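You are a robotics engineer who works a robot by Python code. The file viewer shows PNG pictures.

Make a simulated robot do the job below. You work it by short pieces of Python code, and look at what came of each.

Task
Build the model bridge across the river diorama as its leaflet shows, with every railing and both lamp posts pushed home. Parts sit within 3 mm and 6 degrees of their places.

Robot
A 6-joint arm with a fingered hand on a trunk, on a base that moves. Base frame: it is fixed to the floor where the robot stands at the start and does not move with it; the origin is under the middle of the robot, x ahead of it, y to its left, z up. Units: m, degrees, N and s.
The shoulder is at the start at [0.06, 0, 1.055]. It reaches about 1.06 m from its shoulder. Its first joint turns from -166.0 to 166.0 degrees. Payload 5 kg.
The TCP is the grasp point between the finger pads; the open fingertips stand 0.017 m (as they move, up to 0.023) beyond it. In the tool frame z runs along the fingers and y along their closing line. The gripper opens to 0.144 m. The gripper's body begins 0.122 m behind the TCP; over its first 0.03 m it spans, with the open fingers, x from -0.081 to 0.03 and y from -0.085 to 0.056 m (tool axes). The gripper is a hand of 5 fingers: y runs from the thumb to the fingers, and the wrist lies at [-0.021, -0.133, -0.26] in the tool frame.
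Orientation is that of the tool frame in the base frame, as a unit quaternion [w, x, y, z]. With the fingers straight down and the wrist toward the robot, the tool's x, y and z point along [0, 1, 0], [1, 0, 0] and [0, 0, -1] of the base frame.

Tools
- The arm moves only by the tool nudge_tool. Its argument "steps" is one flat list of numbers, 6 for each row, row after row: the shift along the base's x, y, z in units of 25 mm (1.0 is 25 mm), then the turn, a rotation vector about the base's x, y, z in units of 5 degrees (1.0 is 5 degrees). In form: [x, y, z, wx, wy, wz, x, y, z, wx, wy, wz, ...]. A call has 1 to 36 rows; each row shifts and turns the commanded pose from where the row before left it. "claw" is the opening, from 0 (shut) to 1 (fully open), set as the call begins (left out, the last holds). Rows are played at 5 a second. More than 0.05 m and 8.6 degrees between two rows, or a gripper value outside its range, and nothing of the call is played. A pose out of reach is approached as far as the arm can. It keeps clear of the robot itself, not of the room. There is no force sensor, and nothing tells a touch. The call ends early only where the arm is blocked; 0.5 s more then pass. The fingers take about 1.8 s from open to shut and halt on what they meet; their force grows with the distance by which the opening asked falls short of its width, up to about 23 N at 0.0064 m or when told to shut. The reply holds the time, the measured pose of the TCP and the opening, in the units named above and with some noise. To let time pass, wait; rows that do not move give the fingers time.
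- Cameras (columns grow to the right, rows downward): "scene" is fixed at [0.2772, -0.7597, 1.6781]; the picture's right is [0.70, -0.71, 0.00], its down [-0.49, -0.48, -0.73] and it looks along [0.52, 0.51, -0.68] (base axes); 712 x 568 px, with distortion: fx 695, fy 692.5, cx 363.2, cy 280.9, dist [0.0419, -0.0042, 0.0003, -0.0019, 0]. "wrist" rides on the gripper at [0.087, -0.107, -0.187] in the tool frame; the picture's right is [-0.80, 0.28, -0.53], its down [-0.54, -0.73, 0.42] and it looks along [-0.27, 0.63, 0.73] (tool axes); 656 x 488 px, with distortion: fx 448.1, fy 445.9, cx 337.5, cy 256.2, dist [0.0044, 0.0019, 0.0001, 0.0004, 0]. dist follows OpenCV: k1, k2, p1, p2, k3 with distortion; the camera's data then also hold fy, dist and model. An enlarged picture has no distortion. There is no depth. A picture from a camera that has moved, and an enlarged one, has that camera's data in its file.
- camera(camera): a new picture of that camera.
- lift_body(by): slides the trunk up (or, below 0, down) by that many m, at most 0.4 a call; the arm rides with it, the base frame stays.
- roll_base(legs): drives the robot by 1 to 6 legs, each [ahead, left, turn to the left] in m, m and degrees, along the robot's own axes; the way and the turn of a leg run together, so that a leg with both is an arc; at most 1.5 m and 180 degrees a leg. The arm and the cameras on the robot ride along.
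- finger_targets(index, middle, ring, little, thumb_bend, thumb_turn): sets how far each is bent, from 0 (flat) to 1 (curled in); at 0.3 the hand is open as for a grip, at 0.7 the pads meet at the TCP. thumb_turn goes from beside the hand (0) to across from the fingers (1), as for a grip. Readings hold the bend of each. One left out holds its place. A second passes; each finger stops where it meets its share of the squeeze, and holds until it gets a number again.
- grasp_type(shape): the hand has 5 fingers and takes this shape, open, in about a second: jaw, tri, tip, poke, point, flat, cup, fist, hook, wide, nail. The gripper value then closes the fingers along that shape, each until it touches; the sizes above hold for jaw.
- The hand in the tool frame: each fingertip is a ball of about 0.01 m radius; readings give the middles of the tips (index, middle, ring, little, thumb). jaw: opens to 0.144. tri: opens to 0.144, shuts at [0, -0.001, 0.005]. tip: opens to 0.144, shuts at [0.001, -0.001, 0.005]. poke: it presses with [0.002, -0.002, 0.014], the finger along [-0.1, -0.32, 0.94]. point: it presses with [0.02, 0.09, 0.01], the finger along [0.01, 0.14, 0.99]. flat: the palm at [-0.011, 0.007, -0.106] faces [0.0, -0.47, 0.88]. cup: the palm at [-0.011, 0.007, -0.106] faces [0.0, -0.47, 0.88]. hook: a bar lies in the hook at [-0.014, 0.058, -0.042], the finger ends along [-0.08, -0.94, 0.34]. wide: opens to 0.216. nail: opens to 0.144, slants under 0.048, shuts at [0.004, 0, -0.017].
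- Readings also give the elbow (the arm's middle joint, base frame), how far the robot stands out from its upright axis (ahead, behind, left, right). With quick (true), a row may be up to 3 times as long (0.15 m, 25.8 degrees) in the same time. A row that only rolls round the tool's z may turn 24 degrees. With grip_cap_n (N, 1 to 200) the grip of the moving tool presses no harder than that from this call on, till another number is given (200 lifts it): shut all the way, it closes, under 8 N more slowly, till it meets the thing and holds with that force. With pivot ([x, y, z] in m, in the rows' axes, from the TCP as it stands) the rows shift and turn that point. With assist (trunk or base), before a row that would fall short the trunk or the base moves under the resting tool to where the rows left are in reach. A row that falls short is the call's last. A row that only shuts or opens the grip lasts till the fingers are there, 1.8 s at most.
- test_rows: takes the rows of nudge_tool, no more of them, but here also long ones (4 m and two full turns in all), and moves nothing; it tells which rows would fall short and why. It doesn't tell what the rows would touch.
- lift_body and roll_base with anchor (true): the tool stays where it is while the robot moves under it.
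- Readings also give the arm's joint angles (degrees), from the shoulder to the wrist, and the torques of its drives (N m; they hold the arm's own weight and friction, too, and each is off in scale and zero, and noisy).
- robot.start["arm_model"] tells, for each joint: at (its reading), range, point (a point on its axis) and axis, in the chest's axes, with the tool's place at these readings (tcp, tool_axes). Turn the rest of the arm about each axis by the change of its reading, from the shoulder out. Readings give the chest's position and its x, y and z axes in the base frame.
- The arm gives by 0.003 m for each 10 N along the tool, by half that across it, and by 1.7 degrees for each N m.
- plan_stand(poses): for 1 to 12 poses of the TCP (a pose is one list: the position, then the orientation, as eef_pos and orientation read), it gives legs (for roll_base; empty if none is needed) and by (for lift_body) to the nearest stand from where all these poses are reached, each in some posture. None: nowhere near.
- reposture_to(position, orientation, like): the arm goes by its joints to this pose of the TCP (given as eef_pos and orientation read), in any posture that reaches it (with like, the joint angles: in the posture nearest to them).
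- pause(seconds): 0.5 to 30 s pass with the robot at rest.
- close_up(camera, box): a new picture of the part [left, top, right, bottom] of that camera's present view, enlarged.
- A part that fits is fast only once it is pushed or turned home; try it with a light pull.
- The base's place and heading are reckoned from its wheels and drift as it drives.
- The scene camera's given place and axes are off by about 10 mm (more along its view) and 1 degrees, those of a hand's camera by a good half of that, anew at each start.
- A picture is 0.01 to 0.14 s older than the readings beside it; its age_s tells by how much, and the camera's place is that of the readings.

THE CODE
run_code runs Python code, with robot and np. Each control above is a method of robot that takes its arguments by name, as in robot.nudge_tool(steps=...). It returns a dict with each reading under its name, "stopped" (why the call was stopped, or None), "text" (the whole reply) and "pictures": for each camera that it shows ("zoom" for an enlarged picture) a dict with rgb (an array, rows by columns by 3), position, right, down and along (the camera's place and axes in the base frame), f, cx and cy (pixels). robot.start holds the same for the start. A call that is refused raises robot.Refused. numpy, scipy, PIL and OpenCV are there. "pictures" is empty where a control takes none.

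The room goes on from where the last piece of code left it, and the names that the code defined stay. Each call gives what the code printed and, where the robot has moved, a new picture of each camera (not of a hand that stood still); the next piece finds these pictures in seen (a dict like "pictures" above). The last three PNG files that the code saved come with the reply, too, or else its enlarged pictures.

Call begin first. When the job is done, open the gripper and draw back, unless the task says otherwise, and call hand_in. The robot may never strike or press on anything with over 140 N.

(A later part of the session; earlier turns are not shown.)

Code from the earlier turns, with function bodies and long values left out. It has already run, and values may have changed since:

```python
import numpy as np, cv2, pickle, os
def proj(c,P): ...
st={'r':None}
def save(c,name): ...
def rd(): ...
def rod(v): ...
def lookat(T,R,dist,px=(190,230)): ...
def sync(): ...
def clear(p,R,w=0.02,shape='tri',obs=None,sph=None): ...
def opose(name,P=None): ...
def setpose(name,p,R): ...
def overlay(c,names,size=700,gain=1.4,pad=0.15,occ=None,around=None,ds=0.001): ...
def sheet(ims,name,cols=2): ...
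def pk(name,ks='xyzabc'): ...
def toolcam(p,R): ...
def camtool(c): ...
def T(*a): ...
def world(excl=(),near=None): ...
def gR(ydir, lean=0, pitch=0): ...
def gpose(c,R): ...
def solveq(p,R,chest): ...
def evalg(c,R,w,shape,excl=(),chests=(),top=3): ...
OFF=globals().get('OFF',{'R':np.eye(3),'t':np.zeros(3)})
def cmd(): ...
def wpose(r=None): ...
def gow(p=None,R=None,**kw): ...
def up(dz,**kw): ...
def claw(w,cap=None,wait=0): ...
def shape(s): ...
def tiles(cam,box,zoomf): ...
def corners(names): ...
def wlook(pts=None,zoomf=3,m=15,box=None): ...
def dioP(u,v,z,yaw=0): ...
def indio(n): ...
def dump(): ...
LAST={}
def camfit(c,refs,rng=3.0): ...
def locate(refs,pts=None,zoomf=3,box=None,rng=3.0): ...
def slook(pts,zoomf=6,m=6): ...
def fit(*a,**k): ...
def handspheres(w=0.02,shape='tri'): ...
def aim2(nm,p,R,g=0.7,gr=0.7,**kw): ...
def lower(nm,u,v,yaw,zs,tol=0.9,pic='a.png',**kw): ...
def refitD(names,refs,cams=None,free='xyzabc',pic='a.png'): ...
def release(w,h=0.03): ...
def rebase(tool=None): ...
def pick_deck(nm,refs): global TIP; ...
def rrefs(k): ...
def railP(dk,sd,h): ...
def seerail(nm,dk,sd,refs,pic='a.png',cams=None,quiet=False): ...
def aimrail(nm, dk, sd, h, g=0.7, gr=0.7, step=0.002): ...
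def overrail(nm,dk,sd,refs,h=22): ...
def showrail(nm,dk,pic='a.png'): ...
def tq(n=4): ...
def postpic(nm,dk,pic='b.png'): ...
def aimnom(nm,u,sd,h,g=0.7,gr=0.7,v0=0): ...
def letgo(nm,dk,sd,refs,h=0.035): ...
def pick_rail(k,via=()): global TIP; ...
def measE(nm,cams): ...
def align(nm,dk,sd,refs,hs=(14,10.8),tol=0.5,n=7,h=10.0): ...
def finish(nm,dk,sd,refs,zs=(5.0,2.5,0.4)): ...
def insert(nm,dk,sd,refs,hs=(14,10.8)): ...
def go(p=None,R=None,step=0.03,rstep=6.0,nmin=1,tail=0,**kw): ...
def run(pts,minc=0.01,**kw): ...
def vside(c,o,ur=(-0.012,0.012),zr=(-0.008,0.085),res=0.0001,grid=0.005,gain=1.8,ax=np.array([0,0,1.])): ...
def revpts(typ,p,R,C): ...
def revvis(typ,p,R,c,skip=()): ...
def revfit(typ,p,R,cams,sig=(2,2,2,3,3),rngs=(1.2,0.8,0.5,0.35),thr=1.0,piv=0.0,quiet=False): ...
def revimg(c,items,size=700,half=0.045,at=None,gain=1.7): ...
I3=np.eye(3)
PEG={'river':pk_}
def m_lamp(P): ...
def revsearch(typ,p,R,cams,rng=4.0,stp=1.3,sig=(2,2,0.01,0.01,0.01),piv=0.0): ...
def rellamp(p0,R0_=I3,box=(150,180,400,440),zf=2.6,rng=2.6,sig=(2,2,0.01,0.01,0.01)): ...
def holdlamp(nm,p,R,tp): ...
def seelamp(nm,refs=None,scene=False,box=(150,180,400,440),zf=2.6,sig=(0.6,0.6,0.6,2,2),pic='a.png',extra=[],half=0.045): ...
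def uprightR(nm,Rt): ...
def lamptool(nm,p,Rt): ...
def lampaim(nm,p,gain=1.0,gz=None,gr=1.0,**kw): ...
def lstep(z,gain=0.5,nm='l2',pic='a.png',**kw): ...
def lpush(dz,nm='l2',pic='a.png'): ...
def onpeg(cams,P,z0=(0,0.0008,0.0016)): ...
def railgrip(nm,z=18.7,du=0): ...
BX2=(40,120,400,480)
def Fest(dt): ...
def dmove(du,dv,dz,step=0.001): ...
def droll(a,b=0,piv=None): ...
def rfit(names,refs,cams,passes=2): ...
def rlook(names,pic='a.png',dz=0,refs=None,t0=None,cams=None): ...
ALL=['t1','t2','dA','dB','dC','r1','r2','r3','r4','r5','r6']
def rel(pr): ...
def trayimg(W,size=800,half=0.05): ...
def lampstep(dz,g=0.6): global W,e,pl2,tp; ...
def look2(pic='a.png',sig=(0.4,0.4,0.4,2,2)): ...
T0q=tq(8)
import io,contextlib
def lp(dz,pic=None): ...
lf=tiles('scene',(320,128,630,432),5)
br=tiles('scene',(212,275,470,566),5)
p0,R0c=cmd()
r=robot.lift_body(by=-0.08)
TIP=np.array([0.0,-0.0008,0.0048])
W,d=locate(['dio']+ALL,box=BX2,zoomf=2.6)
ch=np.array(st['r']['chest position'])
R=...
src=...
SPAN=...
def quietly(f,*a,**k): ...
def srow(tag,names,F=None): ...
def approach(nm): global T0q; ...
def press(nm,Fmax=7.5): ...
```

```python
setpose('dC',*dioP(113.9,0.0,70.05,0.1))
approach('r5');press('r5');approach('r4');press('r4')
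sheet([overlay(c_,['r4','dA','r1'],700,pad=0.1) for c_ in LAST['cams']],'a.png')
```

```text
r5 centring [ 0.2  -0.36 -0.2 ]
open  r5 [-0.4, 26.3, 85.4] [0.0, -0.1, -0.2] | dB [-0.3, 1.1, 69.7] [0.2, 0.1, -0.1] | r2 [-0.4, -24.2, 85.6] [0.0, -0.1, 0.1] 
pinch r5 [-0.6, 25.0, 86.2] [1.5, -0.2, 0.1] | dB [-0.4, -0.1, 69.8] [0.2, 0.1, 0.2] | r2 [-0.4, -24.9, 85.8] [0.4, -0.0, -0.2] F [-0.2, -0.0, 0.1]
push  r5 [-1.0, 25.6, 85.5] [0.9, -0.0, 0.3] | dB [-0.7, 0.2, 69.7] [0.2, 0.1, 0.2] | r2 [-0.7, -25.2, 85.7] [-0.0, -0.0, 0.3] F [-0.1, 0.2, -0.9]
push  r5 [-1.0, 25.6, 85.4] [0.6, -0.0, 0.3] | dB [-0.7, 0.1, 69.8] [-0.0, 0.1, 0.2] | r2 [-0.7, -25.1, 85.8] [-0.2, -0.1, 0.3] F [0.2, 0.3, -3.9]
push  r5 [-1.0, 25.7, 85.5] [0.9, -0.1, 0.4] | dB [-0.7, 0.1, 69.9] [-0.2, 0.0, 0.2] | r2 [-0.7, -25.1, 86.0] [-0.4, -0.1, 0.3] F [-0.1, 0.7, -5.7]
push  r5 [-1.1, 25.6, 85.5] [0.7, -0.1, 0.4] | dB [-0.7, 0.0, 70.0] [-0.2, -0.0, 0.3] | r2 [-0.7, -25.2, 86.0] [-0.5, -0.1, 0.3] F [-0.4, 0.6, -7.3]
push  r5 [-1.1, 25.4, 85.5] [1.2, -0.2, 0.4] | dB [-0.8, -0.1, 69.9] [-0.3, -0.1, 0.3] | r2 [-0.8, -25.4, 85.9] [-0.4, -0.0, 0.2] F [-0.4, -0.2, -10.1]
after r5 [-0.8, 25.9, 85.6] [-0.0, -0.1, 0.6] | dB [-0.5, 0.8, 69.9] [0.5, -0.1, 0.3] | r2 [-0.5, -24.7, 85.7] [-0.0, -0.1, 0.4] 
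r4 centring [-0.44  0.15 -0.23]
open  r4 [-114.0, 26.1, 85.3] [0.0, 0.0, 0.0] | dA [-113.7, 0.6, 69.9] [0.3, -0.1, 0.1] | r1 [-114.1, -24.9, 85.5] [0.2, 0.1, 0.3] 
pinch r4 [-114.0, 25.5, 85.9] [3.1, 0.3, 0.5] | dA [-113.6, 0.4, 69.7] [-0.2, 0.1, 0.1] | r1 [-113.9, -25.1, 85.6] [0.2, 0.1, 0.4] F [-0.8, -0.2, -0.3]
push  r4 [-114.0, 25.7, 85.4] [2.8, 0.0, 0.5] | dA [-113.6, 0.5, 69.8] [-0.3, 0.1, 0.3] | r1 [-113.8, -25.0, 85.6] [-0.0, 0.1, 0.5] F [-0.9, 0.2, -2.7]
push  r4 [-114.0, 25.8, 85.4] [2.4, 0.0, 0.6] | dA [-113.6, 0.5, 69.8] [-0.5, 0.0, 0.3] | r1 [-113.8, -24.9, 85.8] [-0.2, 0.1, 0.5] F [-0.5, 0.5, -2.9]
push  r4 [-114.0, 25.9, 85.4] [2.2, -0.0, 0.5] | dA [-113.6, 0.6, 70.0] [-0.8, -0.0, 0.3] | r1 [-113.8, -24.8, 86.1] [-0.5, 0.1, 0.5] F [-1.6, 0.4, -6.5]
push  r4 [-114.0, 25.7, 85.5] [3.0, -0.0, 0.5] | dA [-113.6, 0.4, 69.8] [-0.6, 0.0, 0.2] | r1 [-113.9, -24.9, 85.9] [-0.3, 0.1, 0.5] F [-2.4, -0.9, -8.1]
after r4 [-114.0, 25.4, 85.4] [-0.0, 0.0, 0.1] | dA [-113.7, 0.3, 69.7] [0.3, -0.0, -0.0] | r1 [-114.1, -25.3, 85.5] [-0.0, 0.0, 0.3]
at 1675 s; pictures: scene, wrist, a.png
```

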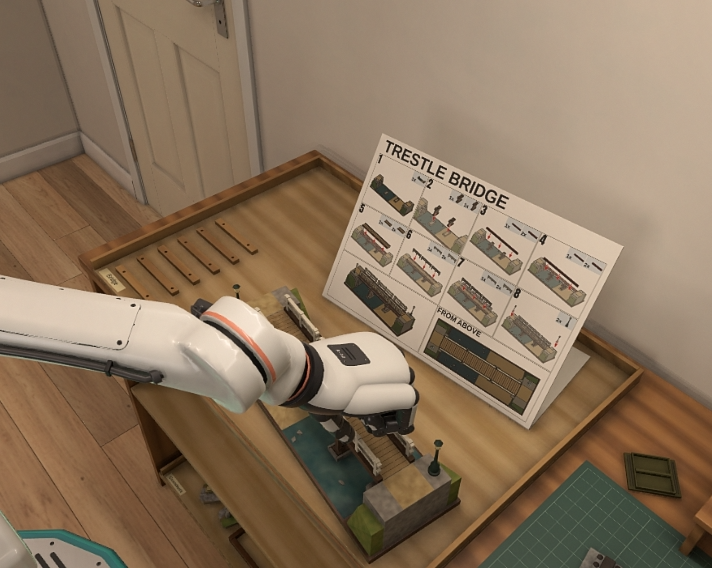

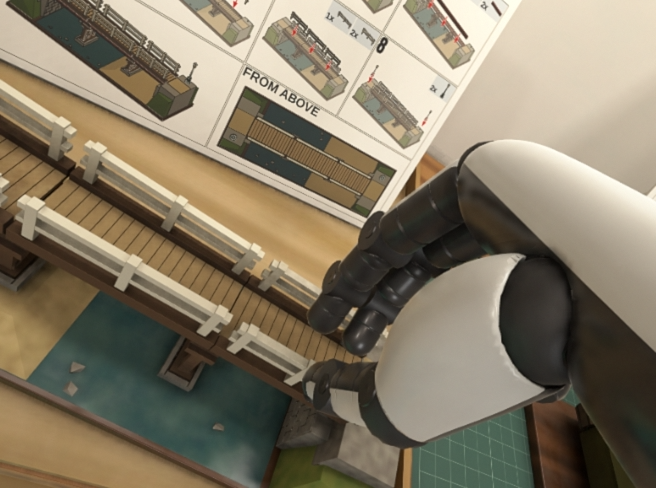

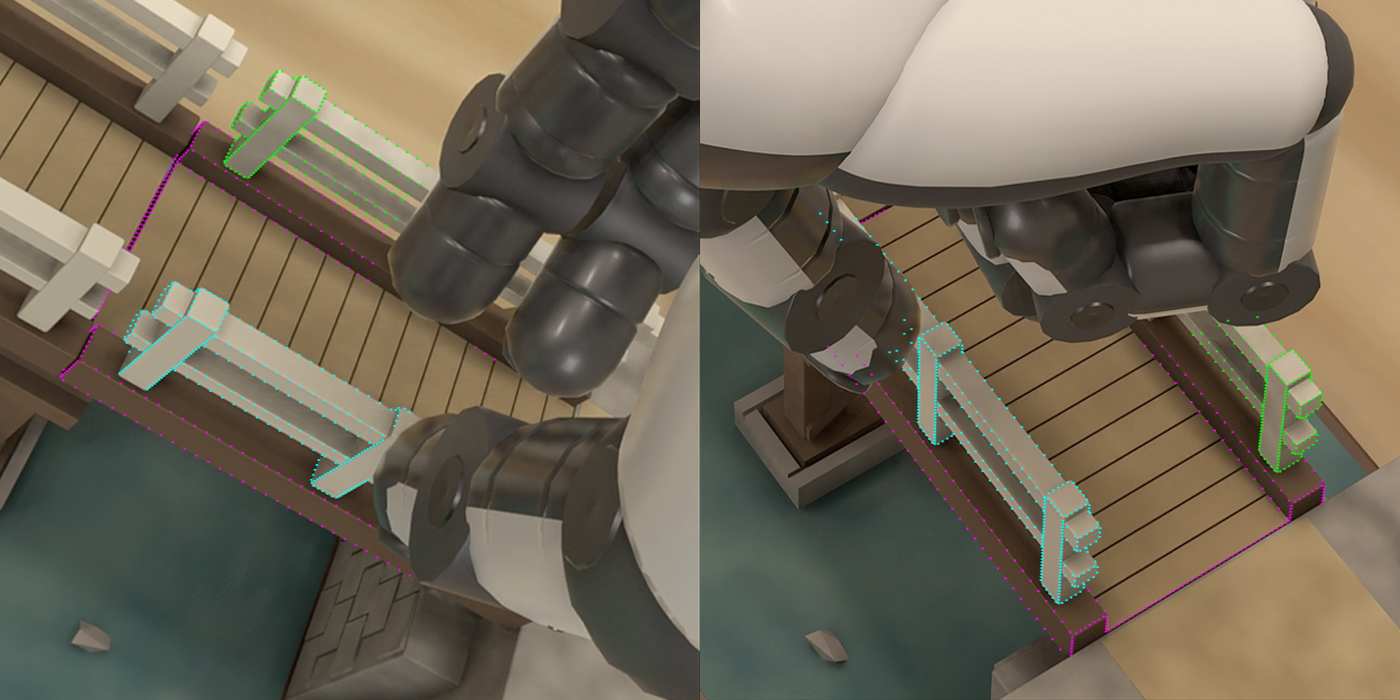

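```python
approach('r3');press('r3');approach('r2');press('r2')
tp=LAST['tool'];sph=handspheres(0.011,'tri');Pw=tp[0]+sph[:,:3]@tp[1].T
s_=slook(np.array([tp[0]+[.07,.05,.09],tp[0]+[-.05,-.11,-.02],tp[0]+[.07,-.11,.06],tp[0]+[-.05,.05,0]]))
im=(255*(s_['rgb']/255.)**(1/1.7)).astype(np.uint8)
for p_,q_ in zip(Pw,sph):
    if q_[0]<-0.05 and q_[2]>-0.075:
        u=proj(s_,p_)[0];cv2.circle(im,(int(u[0]),int(u[1])),int(q_[3]*s_['f']/((p_-s_['position'])@s_['along'])),(0,255,255),1,cv2.LINE_AA)
save(im,'a.png');print((np.array(st['r']['fingertips'])*1000).round(1))
```

```text
r3 centring [-0.16  0.94  1.08]
r3 centring [ 0.13 -0.8  -0.66]
r3 centring [-0.15 -0.02 -0.2 ]
open  r3 [114.2, -25.6, 85.8] [-0.1, -0.2, -0.4] | dC [113.8, 0.0, 70.1] [0.6, 0.0, -0.2] | r6 [114.4, 25.1, 85.7] [-0.2, -0.1, 0.2] 
pinch r3 [114.2, -26.2, 86.6] [0.9, -0.9, -0.4] | dC [113.9, -0.4, 70.3] [0.7, -0.0, -0.2] | r6 [114.4, 24.7, 86.0] [-0.1, -0.2, 0.1] F [-0.1, -0.2, 0.1]
push  r3 [114.1, -26.2, 85.8] [0.8, -0.1, -0.6] | dC [113.9, -0.3, 70.4] [1.5, 0.0, -0.3] | r6 [114.4, 24.5, 86.5] [0.6, -0.1, 0.0] F [0.0, 0.0, -1.0]
push  r3 [113.9, -25.8, 85.8] [0.2, -0.2, -0.8] | dC [113.8, -0.1, 70.3] [1.0, -0.0, -0.5] | r6 [114.3, 24.9, 86.2] [0.2, -0.2, -0.2] F [-0.1, 1.2, -2.6]
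push  r3 [113.9, -25.9, 85.8] [0.5, -0.1, -0.8] | dC [113.7, -0.0, 70.4] [1.4, -0.0, -0.5] | r6 [114.3, 24.8, 86.5] [0.6, -0.2, -0.2] F [0.4, 2.4, -5.3]
push  r3 [113.9, -25.8, 85.8] [0.6, -0.1, -0.8] | dC [113.8, 0.1, 70.5] [1.5, 0.0, -0.5] | r6 [114.3, 24.9, 86.6] [0.7, -0.2, -0.2] F [1.1, 4.1, -6.0]
push  r3 [113.8, -25.6, 85.8] [0.7, -0.2, -0.9] | dC [113.7, 0.2, 70.5] [1.6, -0.1, -0.6] | r6 [114.4, 25.0, 86.6] [0.8, -0.2, -0.3] F [-0.0, 4.7, -7.3]
after r3 [113.4, -25.0, 85.8] [-0.1, -0.1, -0.9] | dC [113.5, 0.4, 70.1] [0.7, -0.1, -1.0] | r6 [114.3, 24.4, 85.7] [-0.2, -0.1, 0.6] 
r2 centring [0.08 0.14 0.45]
open  r2 [-0.5, -24.7, 85.6] [-0.0, -0.1, 0.5] | dB [-0.6, 0.8, 69.8] [0.5, -0.1, 0.4] | r5 [-0.9, 25.9, 85.5] [-0.0, -0.1, 0.7] 
pinch r2 [-0.4, -25.8, 86.3] [-0.4, -0.9, -0.5] | dB [-0.4, -0.1, 69.9] [0.4, -0.1, -0.3] | r5 [-0.5, 26.0, 85.7] [0.6, -0.1, 0.9] F [-0.0, 0.2, -0.3]
push  r2 [-0.3, -25.7, 85.7] [-0.4, -0.1, -0.6] | dB [-0.3, -0.0, 70.0] [0.6, -0.1, -0.3] | r5 [-0.3, 25.1, 85.7] [0.0, -0.1, -0.0] F [0.5, 1.1, -1.5]
push  r2 [-0.3, -25.7, 85.5] [0.2, -0.1, -0.6] | dB [-0.3, 0.0, 70.0] [0.9, -0.2, -0.4] | r5 [-0.3, 25.0, 85.9] [0.4, -0.2, -0.1] F [0.3, 1.2, -3.5]
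push  r2 [-0.2, -25.7, 85.4] [0.5, -0.1, -0.6] | dB [-0.2, 0.1, 70.0] [1.2, -0.2, -0.3] | r5 [-0.2, 25.0, 86.1] [0.7, -0.2, -0.1] F [0.7, 1.7, -5.5]
push  r2 [-0.4, -25.5, 85.5] [0.3, -0.1, -0.6] | dB [-0.4, 0.2, 70.0] [1.0, -0.2, -0.4] | r5 [-0.4, 25.2, 86.0] [0.5, -0.2, -0.1] F [0.5, 3.0, -7.2]
push  r2 [-0.4, -25.4, 85.5] [0.4, -0.1, -0.6] | dB [-0.4, 0.4, 70.1] [1.1, -0.1, -0.4] | r5 [-0.4, 25.3, 86.0] [0.6, -0.1, -0.1] F [-0.3, 3.0, -9.0]
after r2 [0.1, -25.2, 85.6] [-0.1, -0.0, -0.8] | dB [-0.1, 0.5, 70.2] [0.7, -0.1, -0.5] | r5 [0.2, 25.5, 85.5] [-0.2, -0.1, -0.2] 
[[ 12.1  15.8   5.8]
 [-12.2  16.9   5.8]
 [-35.4 -10.2 -79.3]
 [-51.2 -12.3 -88. ]
 [  0.5 -18.2   3.9]]
at 1769 s; pictures: scene, wrist, a.png
```

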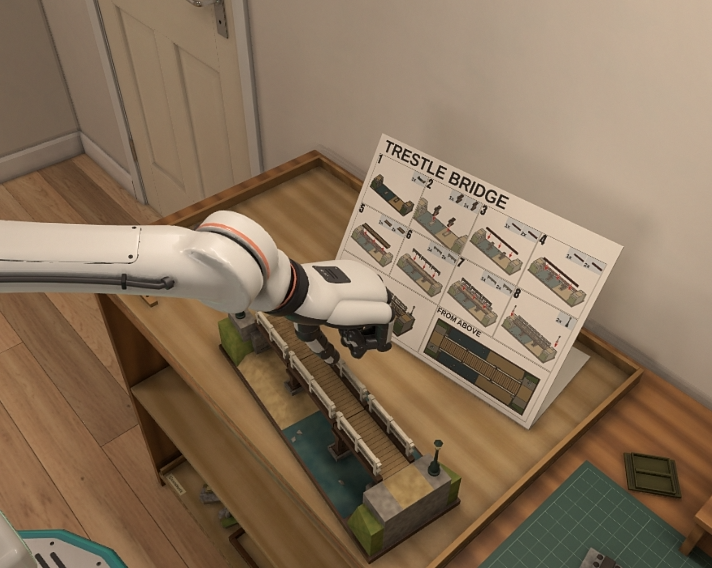

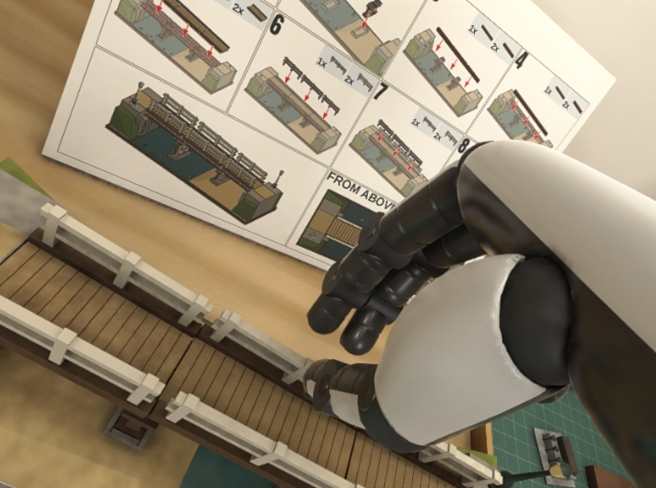

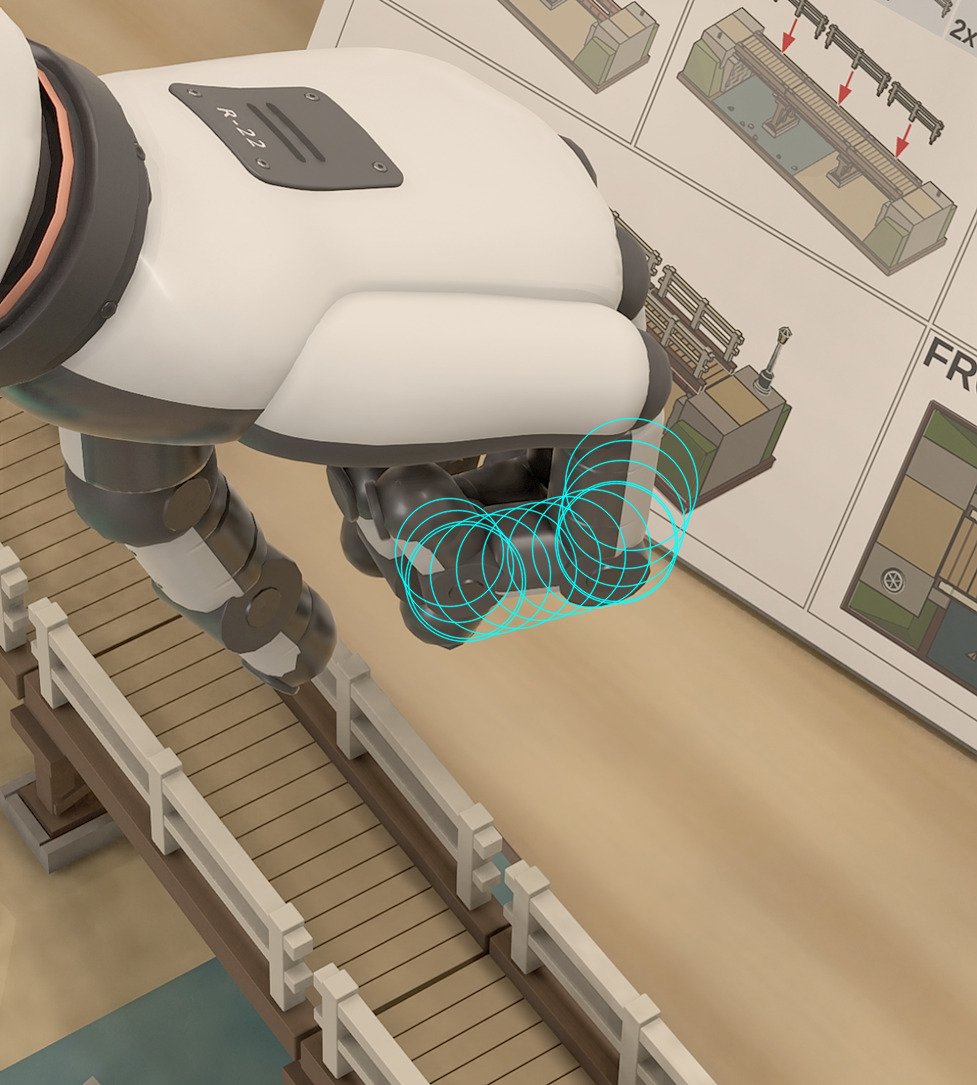

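```python
approach('r1');press('r1')
p0,R0c=cmd();run([(np.array([p0[0],p0[1],1.01]),R0c)],0.01)
sheet([overlay(c_,['r4','dA','r1'],700,pad=0.1) for c_ in LAST['cams']],'a.png');dump()
```

```text
r1 centring [-0.86  0.29 -0.16]
open  r1 [-114.0, -25.1, 85.6] [-0.0, 0.1, 0.3] | dA [-113.7, 0.5, 69.9] [0.5, -0.1, 0.0] | r4 [-114.0, 25.5, 85.5] [-0.1, -0.0, 0.2] 
pinch r1 [-114.0, -24.8, 86.2] [1.1, -0.6, -0.1] | dA [-113.7, 0.8, 70.0] [0.5, -0.1, 0.0] | r4 [-114.0, 25.8, 85.6] [-0.1, 0.0, 0.2] F [0.1, 0.5, -0.5]
push  r1 [-114.1, -24.8, 85.6] [0.2, -0.0, -0.5] | dA [-113.7, 0.9, 70.1] [0.6, -0.2, -0.0] | r4 [-114.0, 25.8, 85.8] [0.1, -0.0, 0.1] F [-2.4, 0.6, -2.8]
push  r1 [-114.2, -24.8, 85.6] [0.3, 0.1, -0.5] | dA [-113.7, 1.0, 70.1] [0.8, -0.1, -0.0] | r4 [-114.0, 25.9, 85.9] [0.2, -0.0, 0.1] F [-1.5, 0.9, -3.9]
push  r1 [-114.2, -25.0, 85.4] [1.7, 0.1, -0.5] | dA [-113.8, 1.1, 70.5] [2.1, -0.2, -0.0] | r4 [-114.1, 25.4, 84.0] [-0.2, 0.3, -0.0] F [-3.2, 0.9, -6.9]
push  r1 [-114.2, -25.0, 85.4] [1.7, 0.1, -0.5] | dA [-113.8, 1.1, 70.5] [2.2, -0.2, -0.0] | r4 [-114.0, 25.3, 83.7] [-0.1, -0.3, 0.2] F [-2.7, 1.4, -7.5]
after r1 [-114.0, -24.5, 85.4] [-0.1, -0.0, 0.1] | dA [-113.7, 1.0, 69.8] [0.6, 0.0, 0.0] | r4 [-114.0, 25.9, 85.4] [-0.1, -0.0, 0.2] 
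[ 0.692 -0.436  1.01 ] [49, 19, 68, 7, 72, -64] e0.0 js1 r1:20.4 r4:31.0 r2:44.4
at 1812 s; pictures: scene, wrist, a.png
```

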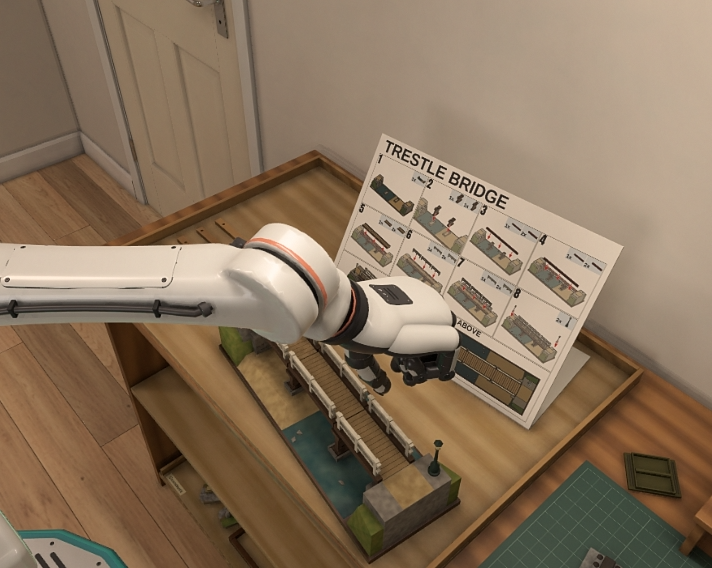

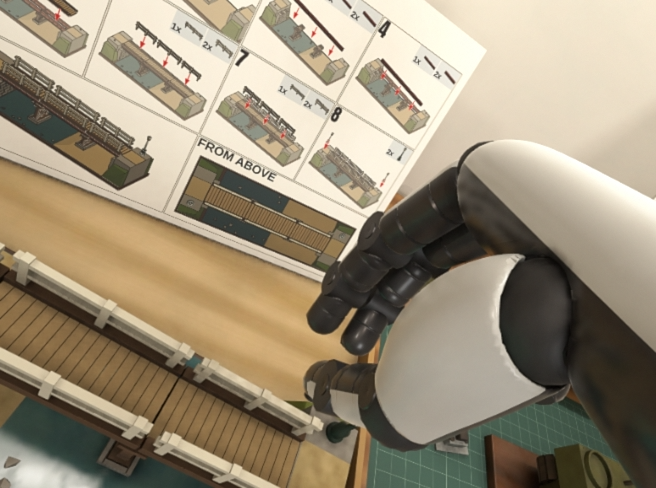

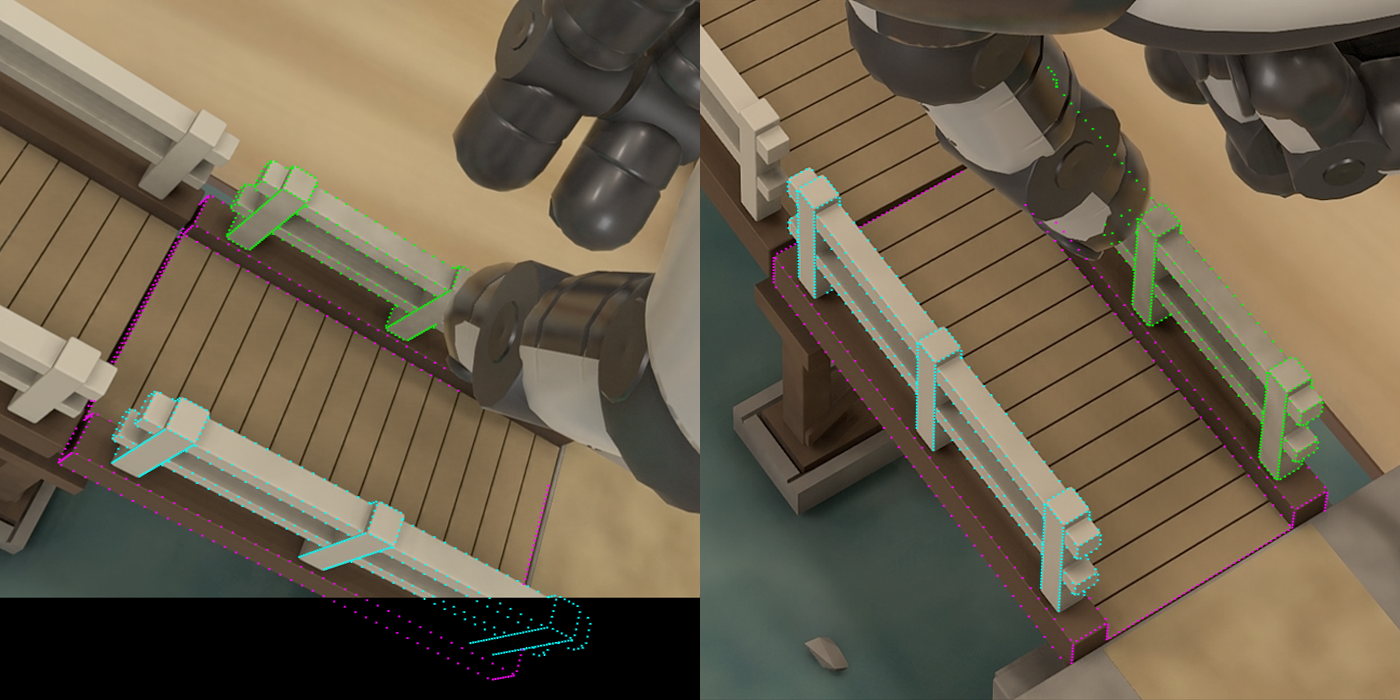

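```python
ch=np.array(st['r']['chest position']);plans=[]
for u,yd,pt,dist,px in ((90,-12,10,0.33,(190,200)),(-90,-25,10,0.33,(190,200)),(90,-12,0,0.36,(190,150)),(-90,-25,0,0.36,(190,150)),(0,-20,5,0.42,(200,150)),(-90,-35,15,0.33,(190,220)),(90,-25,18,0.33,(190,220))):
    R=gR(yd,0,pt);T_=dioP(u,17,70)[0];p=lookat(T_,R,dist,px);q,e=solveq(p,R,ch);cl=clear(p,R,0.013,'tri',world([],p));cp=toolcam(p,R)['position']
    print(u,yd,pt,p.round(3),q.round(0),round(e,4),sorted(cl.items(),key=lambda a:a[1])[:2],'cam',rel((cp,0)).round(0),'elev',np.degrees(np.arctan2(rel((cp,0))[2]-70,rel((cp,0))[1]-17)).round(0));plans.append((p,R))
```

```text
90 -12 10 [ 0.608 -0.325  0.961] [ 44.   4.  89.  -6.  75. -57.] 0.0 [('r5', 0.0359), ('r4', 0.0453)] cam [ 69. 161. 366.] elev 64.0
-90 -25 10 [ 0.55  -0.479  0.961] [ 58.  16.  75.  -7.  79. -59.] 0.0 [('r4', 0.0532), ('dio', 0.0626)] cam [-78. 162. 366.] elev 64.0
90 -12 0 [ 0.55  -0.335  0.952] [ 54.  -7. 105.  11.  66. -70.] 0.0 [('r5', 0.0743), ('r4', 0.0747)] cam [ 46. 251. 340.] elev 49.0
-90 -25 0 [ 0.491 -0.475  0.952] [ 67.   4.  93.  10.  67. -70.] 0.0 [('dio', 0.0963), ('r4', 0.1012)] cam [-80. 254. 340.] elev 49.0
0 -20 5 [ 0.487 -0.391  1.008] [ 62.  -4.  93.  -0.  80. -69.] 0.0 [('r4', 0.1435), ('r5', 0.1519)] cam [ -9. 269. 406.] elev 53.0
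-90 -35 15 [ 0.558 -0.463  0.971] [ 54.  17.  71. -17.  85. -45.] 0.0 [('r4', 0.0519), ('dio', 0.068)] cam [-61. 120. 382.] elev 72.0
90 -25 18 [ 0.612 -0.306  0.973] [ 38.   7.  83. -20.  85. -39.] 0.0 [('r5', 0.041), ('r4', 0.0601)] cam [ 97. 108. 387.] elev 74.0
at 1812 s; pictures: none, as the robot has not moved
```

```python
plans=[]
for u,yd,pt,dist,px in ((100,-30,-12,0.36,(200,110)),(0,-35,-12,0.36,(200,110)),(-100,-45,-12,0.36,(200,110)),(100,-30,-20,0.33,(200,130)),(0,-35,-20,0.33,(200,130)),(-100,-45,-20,0.33,(200,130)),(-100,-30,-20,0.33,(200,130)),(100,-10,-20,0.33,(200,130))):
    R=gR(yd,0,pt);T_=dioP(u,17,70)[0];p=lookat(T_,R,dist,px);q,e=solveq(p,R,ch);cl=clear(p,R,0.013,'tri',world([],p));cp=toolcam(p,R)['position']
    print(u,yd,pt,p.round(3),q.round(0),round(e,4),sorted(cl.items(),key=lambda a:a[1])[:2],'cam',rel((cp,0)).round(0),'elev',np.degrees(np.arctan2(rel((cp,0))[2]-70,rel((cp,0))[1]-17)).round(0));plans.append((p,R))
```

```text
100 -30 -12 [ 0.498 -0.27   0.901] [ 52. -33. 137.  22.  38. -52.] 0.0 [('tray', 0.1036), ('r5', 0.123)] cam [142. 319. 262.] elev 32.0
0 -35 -12 [ 0.473 -0.35   0.901] [ 63. -24. 132.  29.  39. -63.] 0.0 [('tray', 0.1158), ('dio', 0.1298)] cam [ 68. 314. 262.] elev 33.0
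-100 -45 -12 [ 0.449 -0.412  0.901] [ 67. -19. 128.  26.  34. -54.] 0.0 [('dio', 0.1189), ('tray', 0.1299)] cam [ 18. 298. 262.] elev 34.0
100 -30 -20 [ 0.529 -0.275  0.879] [ 50. -31. 144.  48.  23. -69.] 0.0 [('tray', 0.0693), ('dio', 0.0871)] cam [150. 309. 216.] elev 27.0
0 -35 -20 [ 0.503 -0.358  0.879] [ 61. -23. 138.  58.  27. -84.] 0.0 [('tray', 0.0799), ('dio', 0.0925)] cam [ 75. 303. 216.] elev 27.0
-100 -45 -20 [ 0.477 -0.425  0.879] [ 65. -17. 134.  59.  21. -79.] 0.0 [('dio', 0.0851), ('tray', 0.0942)] cam [ 24. 286. 216.] elev 29.0
-100 -30 -20 [ 0.486 -0.47   0.879] [  73.   -4.  121.   59.   44. -104.] 0.0 [('dio', 0.067), ('tray', 0.0853)] cam [-50. 309. 216.] elev 27.0
100 -10 -20 [ 0.558 -0.329  0.879] [  62.  -11.  128.   56.   52. -110.] 0.0 [('r5', 0.0576), ('r4', 0.0596)] cam [ 47. 308. 216.] elev 27.0
at 1812 s; pictures: none, as the robot has not moved
```

```python
AV=[]
R=gR(-30,0,-18);p=lookat(dioP(-100,17,70)[0],R,0.33,(200,130))
run([(np.array([0.52,-0.47,1.01]),gR(-25,0,-8)),(p,R)],0.03)
AV.append(wlook(None,3,box=(0,0,440,300)))
R=gR(-12,0,-18);p=lookat(dioP(100,17,70)[0],R,0.335,(200,130))
run([(p,R)],0.03)
AV.append(wlook(None,3,box=(0,0,440,300)))
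for c_,f in zip(AV,('b.png','c.png')): save((255*(c_['rgb']/255.)**(1/1.7)).astype(np.uint8),f)
```

```text
[ 0.52 -0.47  1.01] [66, 1, 91, 17, 65, -71] e0.0 js4 l2:62.8 r4:69.7 r1:71.0
[ 0.486 -0.47   0.883] [72, -3, 119, 54, 44, -99] e0.0 js5 dio:67.8 tray:87.9 r4:94.3
[ 0.55  -0.324  0.885] [60, -13, 128, 51, 50, -103] e0.0 js1 dio:63.4 r5:66.1 tray:66.7
at 1819 s; pictures: scene, wrist, b.png, c.png
```

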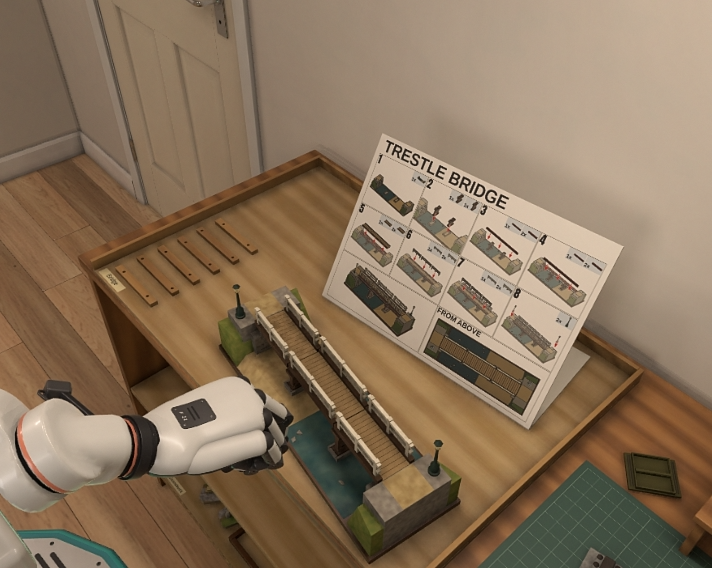

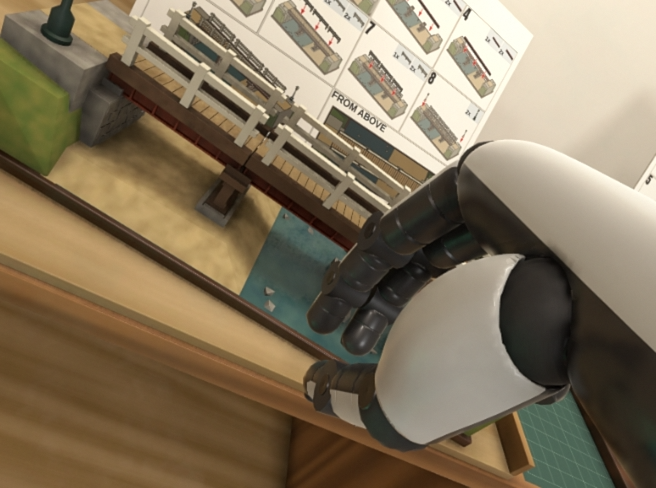

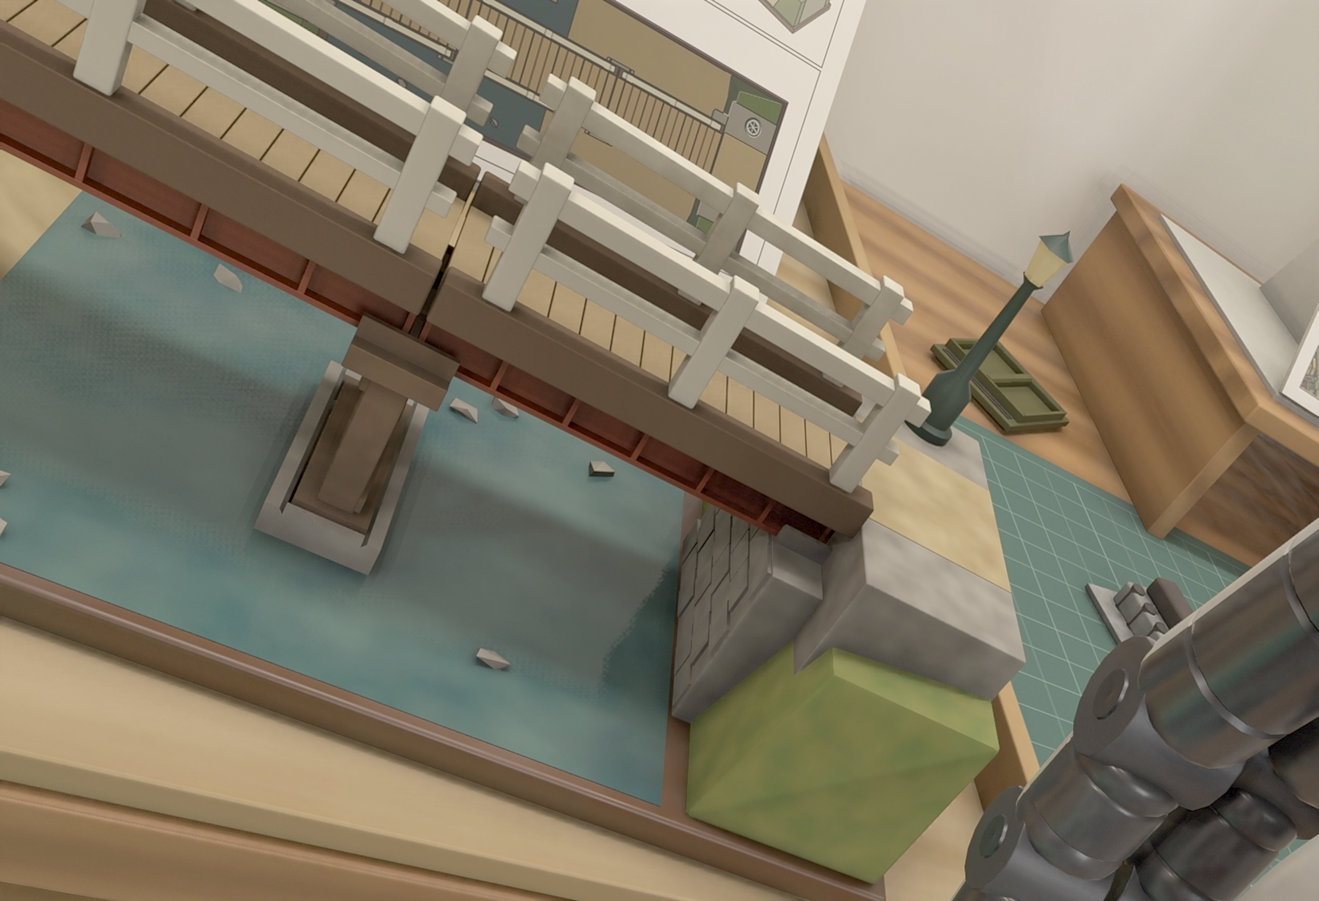

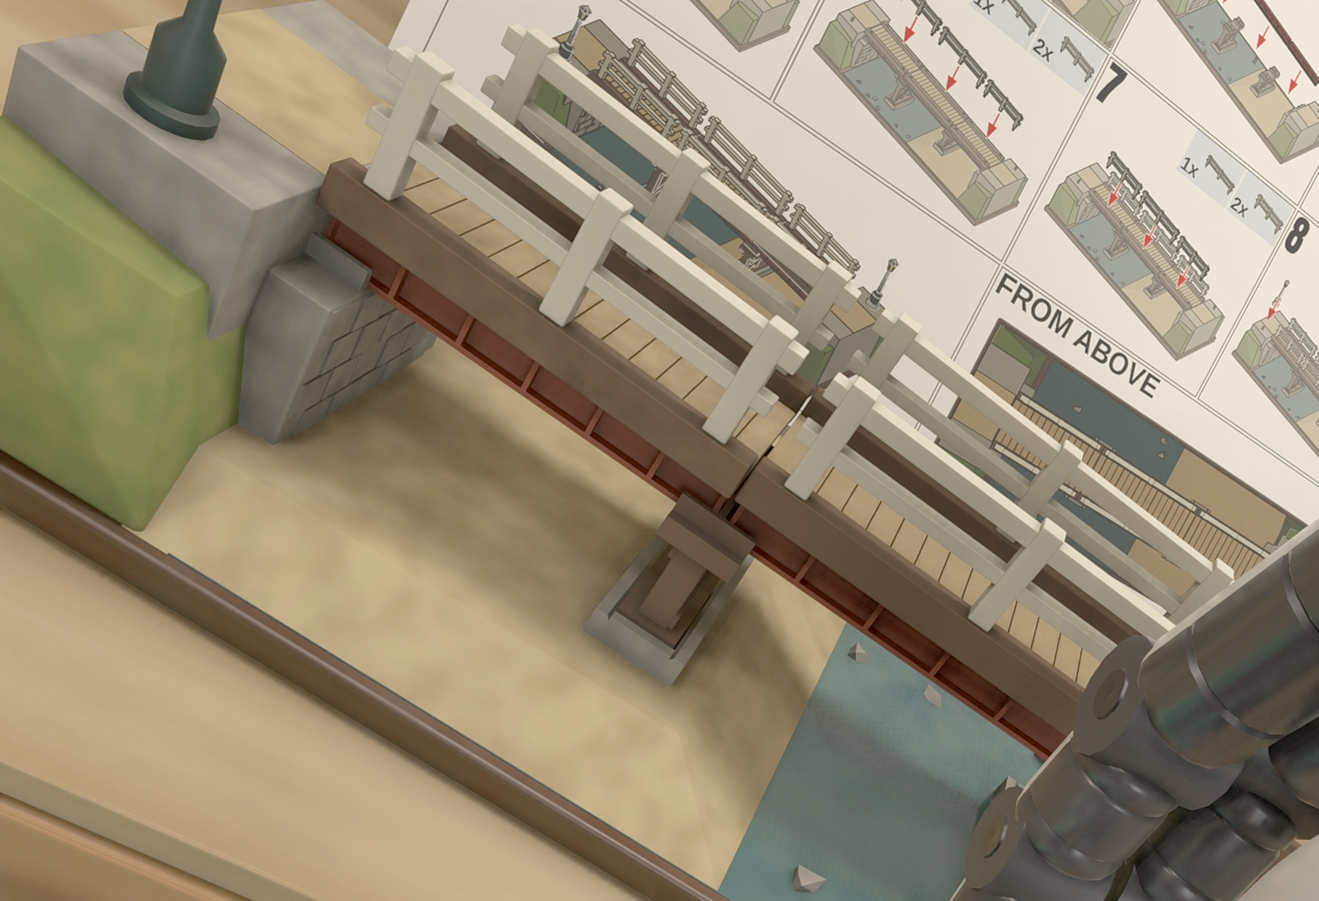

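```python
run([(np.array([0.54,-0.32,1.0]),gR(-12,0,-5)),(np.array([0.60,-0.33,1.06]),gR(-15,0,0))],0.03)
AV.append(wlook(None,2.6,box=(0,60,440,440)))
run([(np.array([0.62,0.0,1.12]),gR(0,0,0))],0.03)
AV.append(slook(corners(['dio','l1','l2'])))
NG=['gB','gE','gF']
for n,(u,v,yw) in dict(dC=(113.6,0.3,-0.7),r6=(114.0,25.4,-0.4),r3=(113.5,-25.1,-0.9)).items(): setpose(n,*dioP(u,v,70 if n[0]=='d' else 85.65,yw))
for c_ in AV: camfit(c_,['dio','t1','t2','dA','dB','r1','r2','r4','r5'],rng=3.0)
for ps_ in range(2):
    i_=fit(ALL+NG+['dio'],AV,[k for n in ALL+NG for k in pk(n)],range(len(AV)),rngs=(1.0,0.7,0.5,0.35,0.3) if ps_==0 else (0.5,0.3),verbose=False,prior={k:(0.6 if k[-1] in 'xyz' else 0.8) for n in ALL+NG for k in pk(n)})
for n in ALL+NG: print(' ',n,*indio(n),' '.join('%d:%d/%d'%(k[0],*v) for k,v in i_['cams'].items() if k[1]==n))
for k,P_ in PEG.items():
    p_,R_,inl=revfit('lamp',P_,I3,AV,sig=(1,1,1,2,2),quiet=True);print(k,rel((p_,R_)),np.degrees(R_[:2,2]).round(2),inl)
sheet([overlay(c_,ALL+NG,800,pad=0.02) for c_ in AV],'a.png');dump()
```

```text
[ 0.54 -0.32  1.  ] [55, -12, 105, 14, 69, -73] e0.0 js4 r5:68.5 r4:71.0 dB:74.8
[ 0.6  -0.33  1.06] [47, -1, 84, -1, 78, -58] e0.0 js2 r5:113.1 r4:115.3 dB:132.9
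[0.62 0.   1.12] [4, -17, 91, -21, 83, -28] e0.0 js5 dio:190.0 tray:240.5 leaf:324.2
  t1 [62.14  0.49 24.35] [ 0.18  0.17 -0.21] 1:137/162 2:70/74 3:56/65
  t2 [-62.17   0.43  10.8 ] [ -0.07   0.1  179.98] 0:161/196 2:67/74 3:52/57
  dA [-113.76    0.9    69.84] [0.13 0.05 0.08] 0:226/251 2:67/73 3:222/237
  dB [ 0.14  0.24 69.8 ] [ 0.23 -0.01 -0.63] 0:95/127 1:133/159 2:264/295 3:211/221
  dC [113.4    0.25  69.91] [ 0.26 -0.12 -0.81] 1:234/250 2:262/295 3:221/230
  r1 [-114.12  -24.34   85.82] [-0.09  0.02  0.13] 0:322/348 3:320/335
  r2 [ -0.05 -25.13  85.81] [-0.07 -0.02 -0.85] 0:94/106 1:294/314 2:255/368 3:316/335
  r3 [113.33 -24.9   85.85] [-0.03 -0.07 -0.86] 1:322/347 2:277/372 3:297/339
  r4 [-114.13   26.     85.73] [-0.03  0.04  0.2 ] 0:343/386 2:74/88 3:306/336
  r5 [ 0.03 25.58 85.77] [-0.04 -0.03 -0.29] 0:179/189 1:253/290 2:289/335 3:291/334
  r6 [114.12  25.52  85.89] [-0.08 -0.07 -0.63] 1:366/386 2:295/337 3:309/338
  gB [113.91  17.06  62.21] [-0.32 -0.15  0.1 ] 1:76/109
  gE [-0.53 17.54 62.25] [-0.2  -0.09  0.07] 0:45/68 1:65/95
  gF [-113.55   16.98   63.  ] [-0.19  0.39 -0.29] 0:81/107
river [-190.07  -39.89   80.04] [-0.03 -0.01] [(128, 170), (0, 0), (0, 0), (176, 218)]
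sand [189.98  40.05  80.05] [-0.05  0.04] [(0, 0), (89, 131), (22, 44), (176, 219)]
at 1825 s; pictures: scene, wrist, a.png
```

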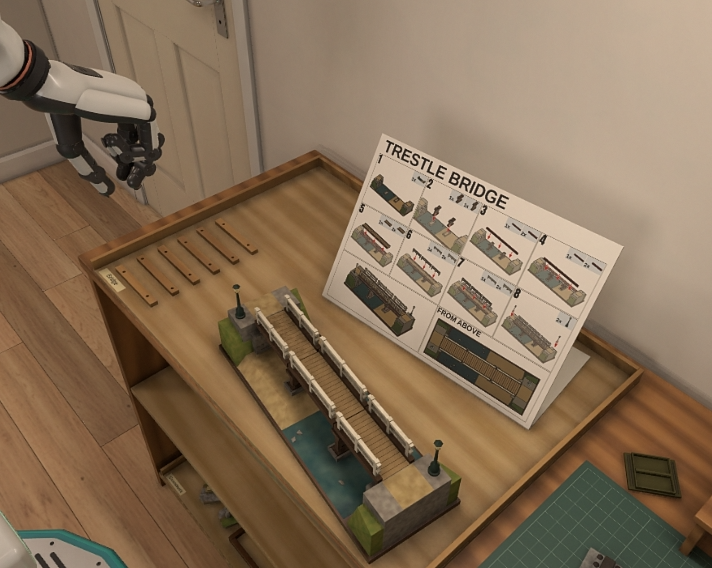

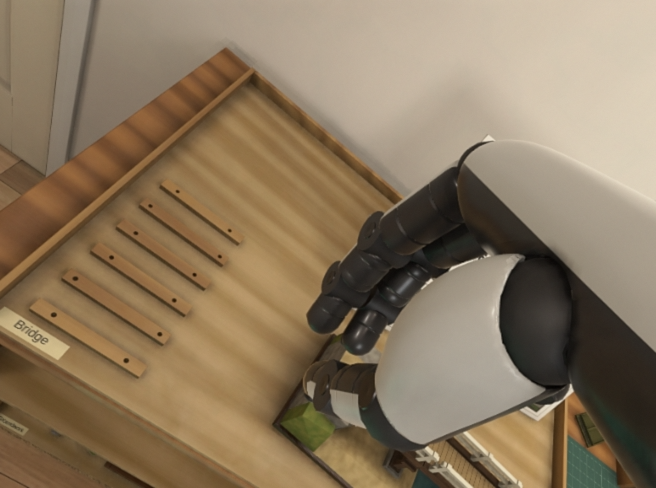

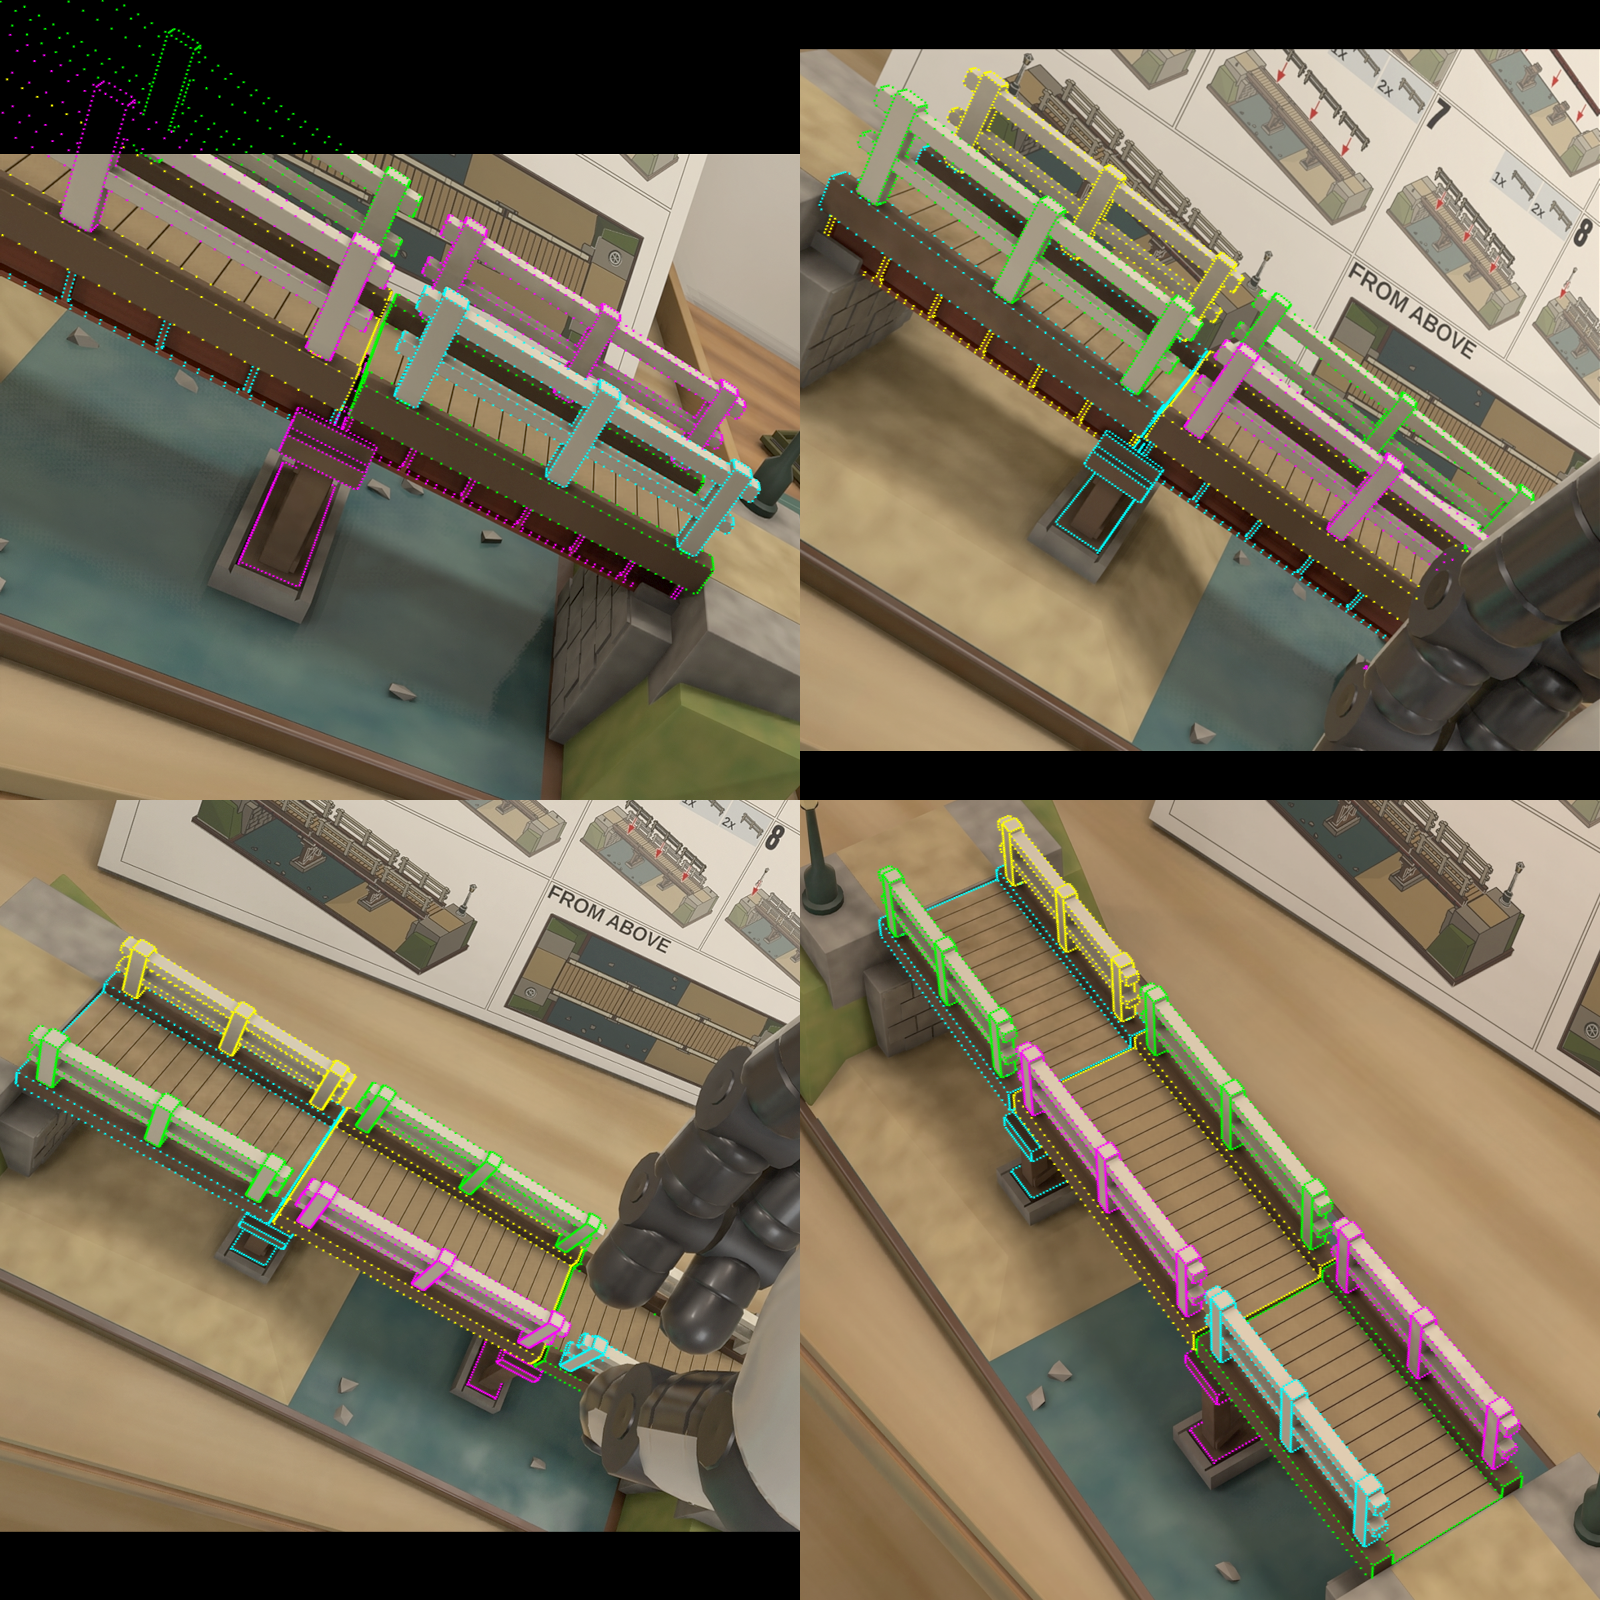

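```python
shape('jaw');claw(0.144,cap=200,wait=3)
run([(np.array([0.56,0.0,1.18]),gR(0,0,0))],0.03)
robot.pause(seconds=3);r=rd();print(r['grip_width'],wpose()[0])
now=robot.camera(camera='scene')['pictures']['scene']
save(np.hstack([robot.start['pictures']['scene']['rgb'],now['rgb']]),'a.png')
```

```text
[0.56 0.   1.18] [5, -22, 84, -26, 96, -34] e0.0 js2 dio:237.8 tray:300.5 leaf:310.6
0.137 [0.5572 0.     1.1815]
at 1832 s; pictures: scene, wrist, a.png
```

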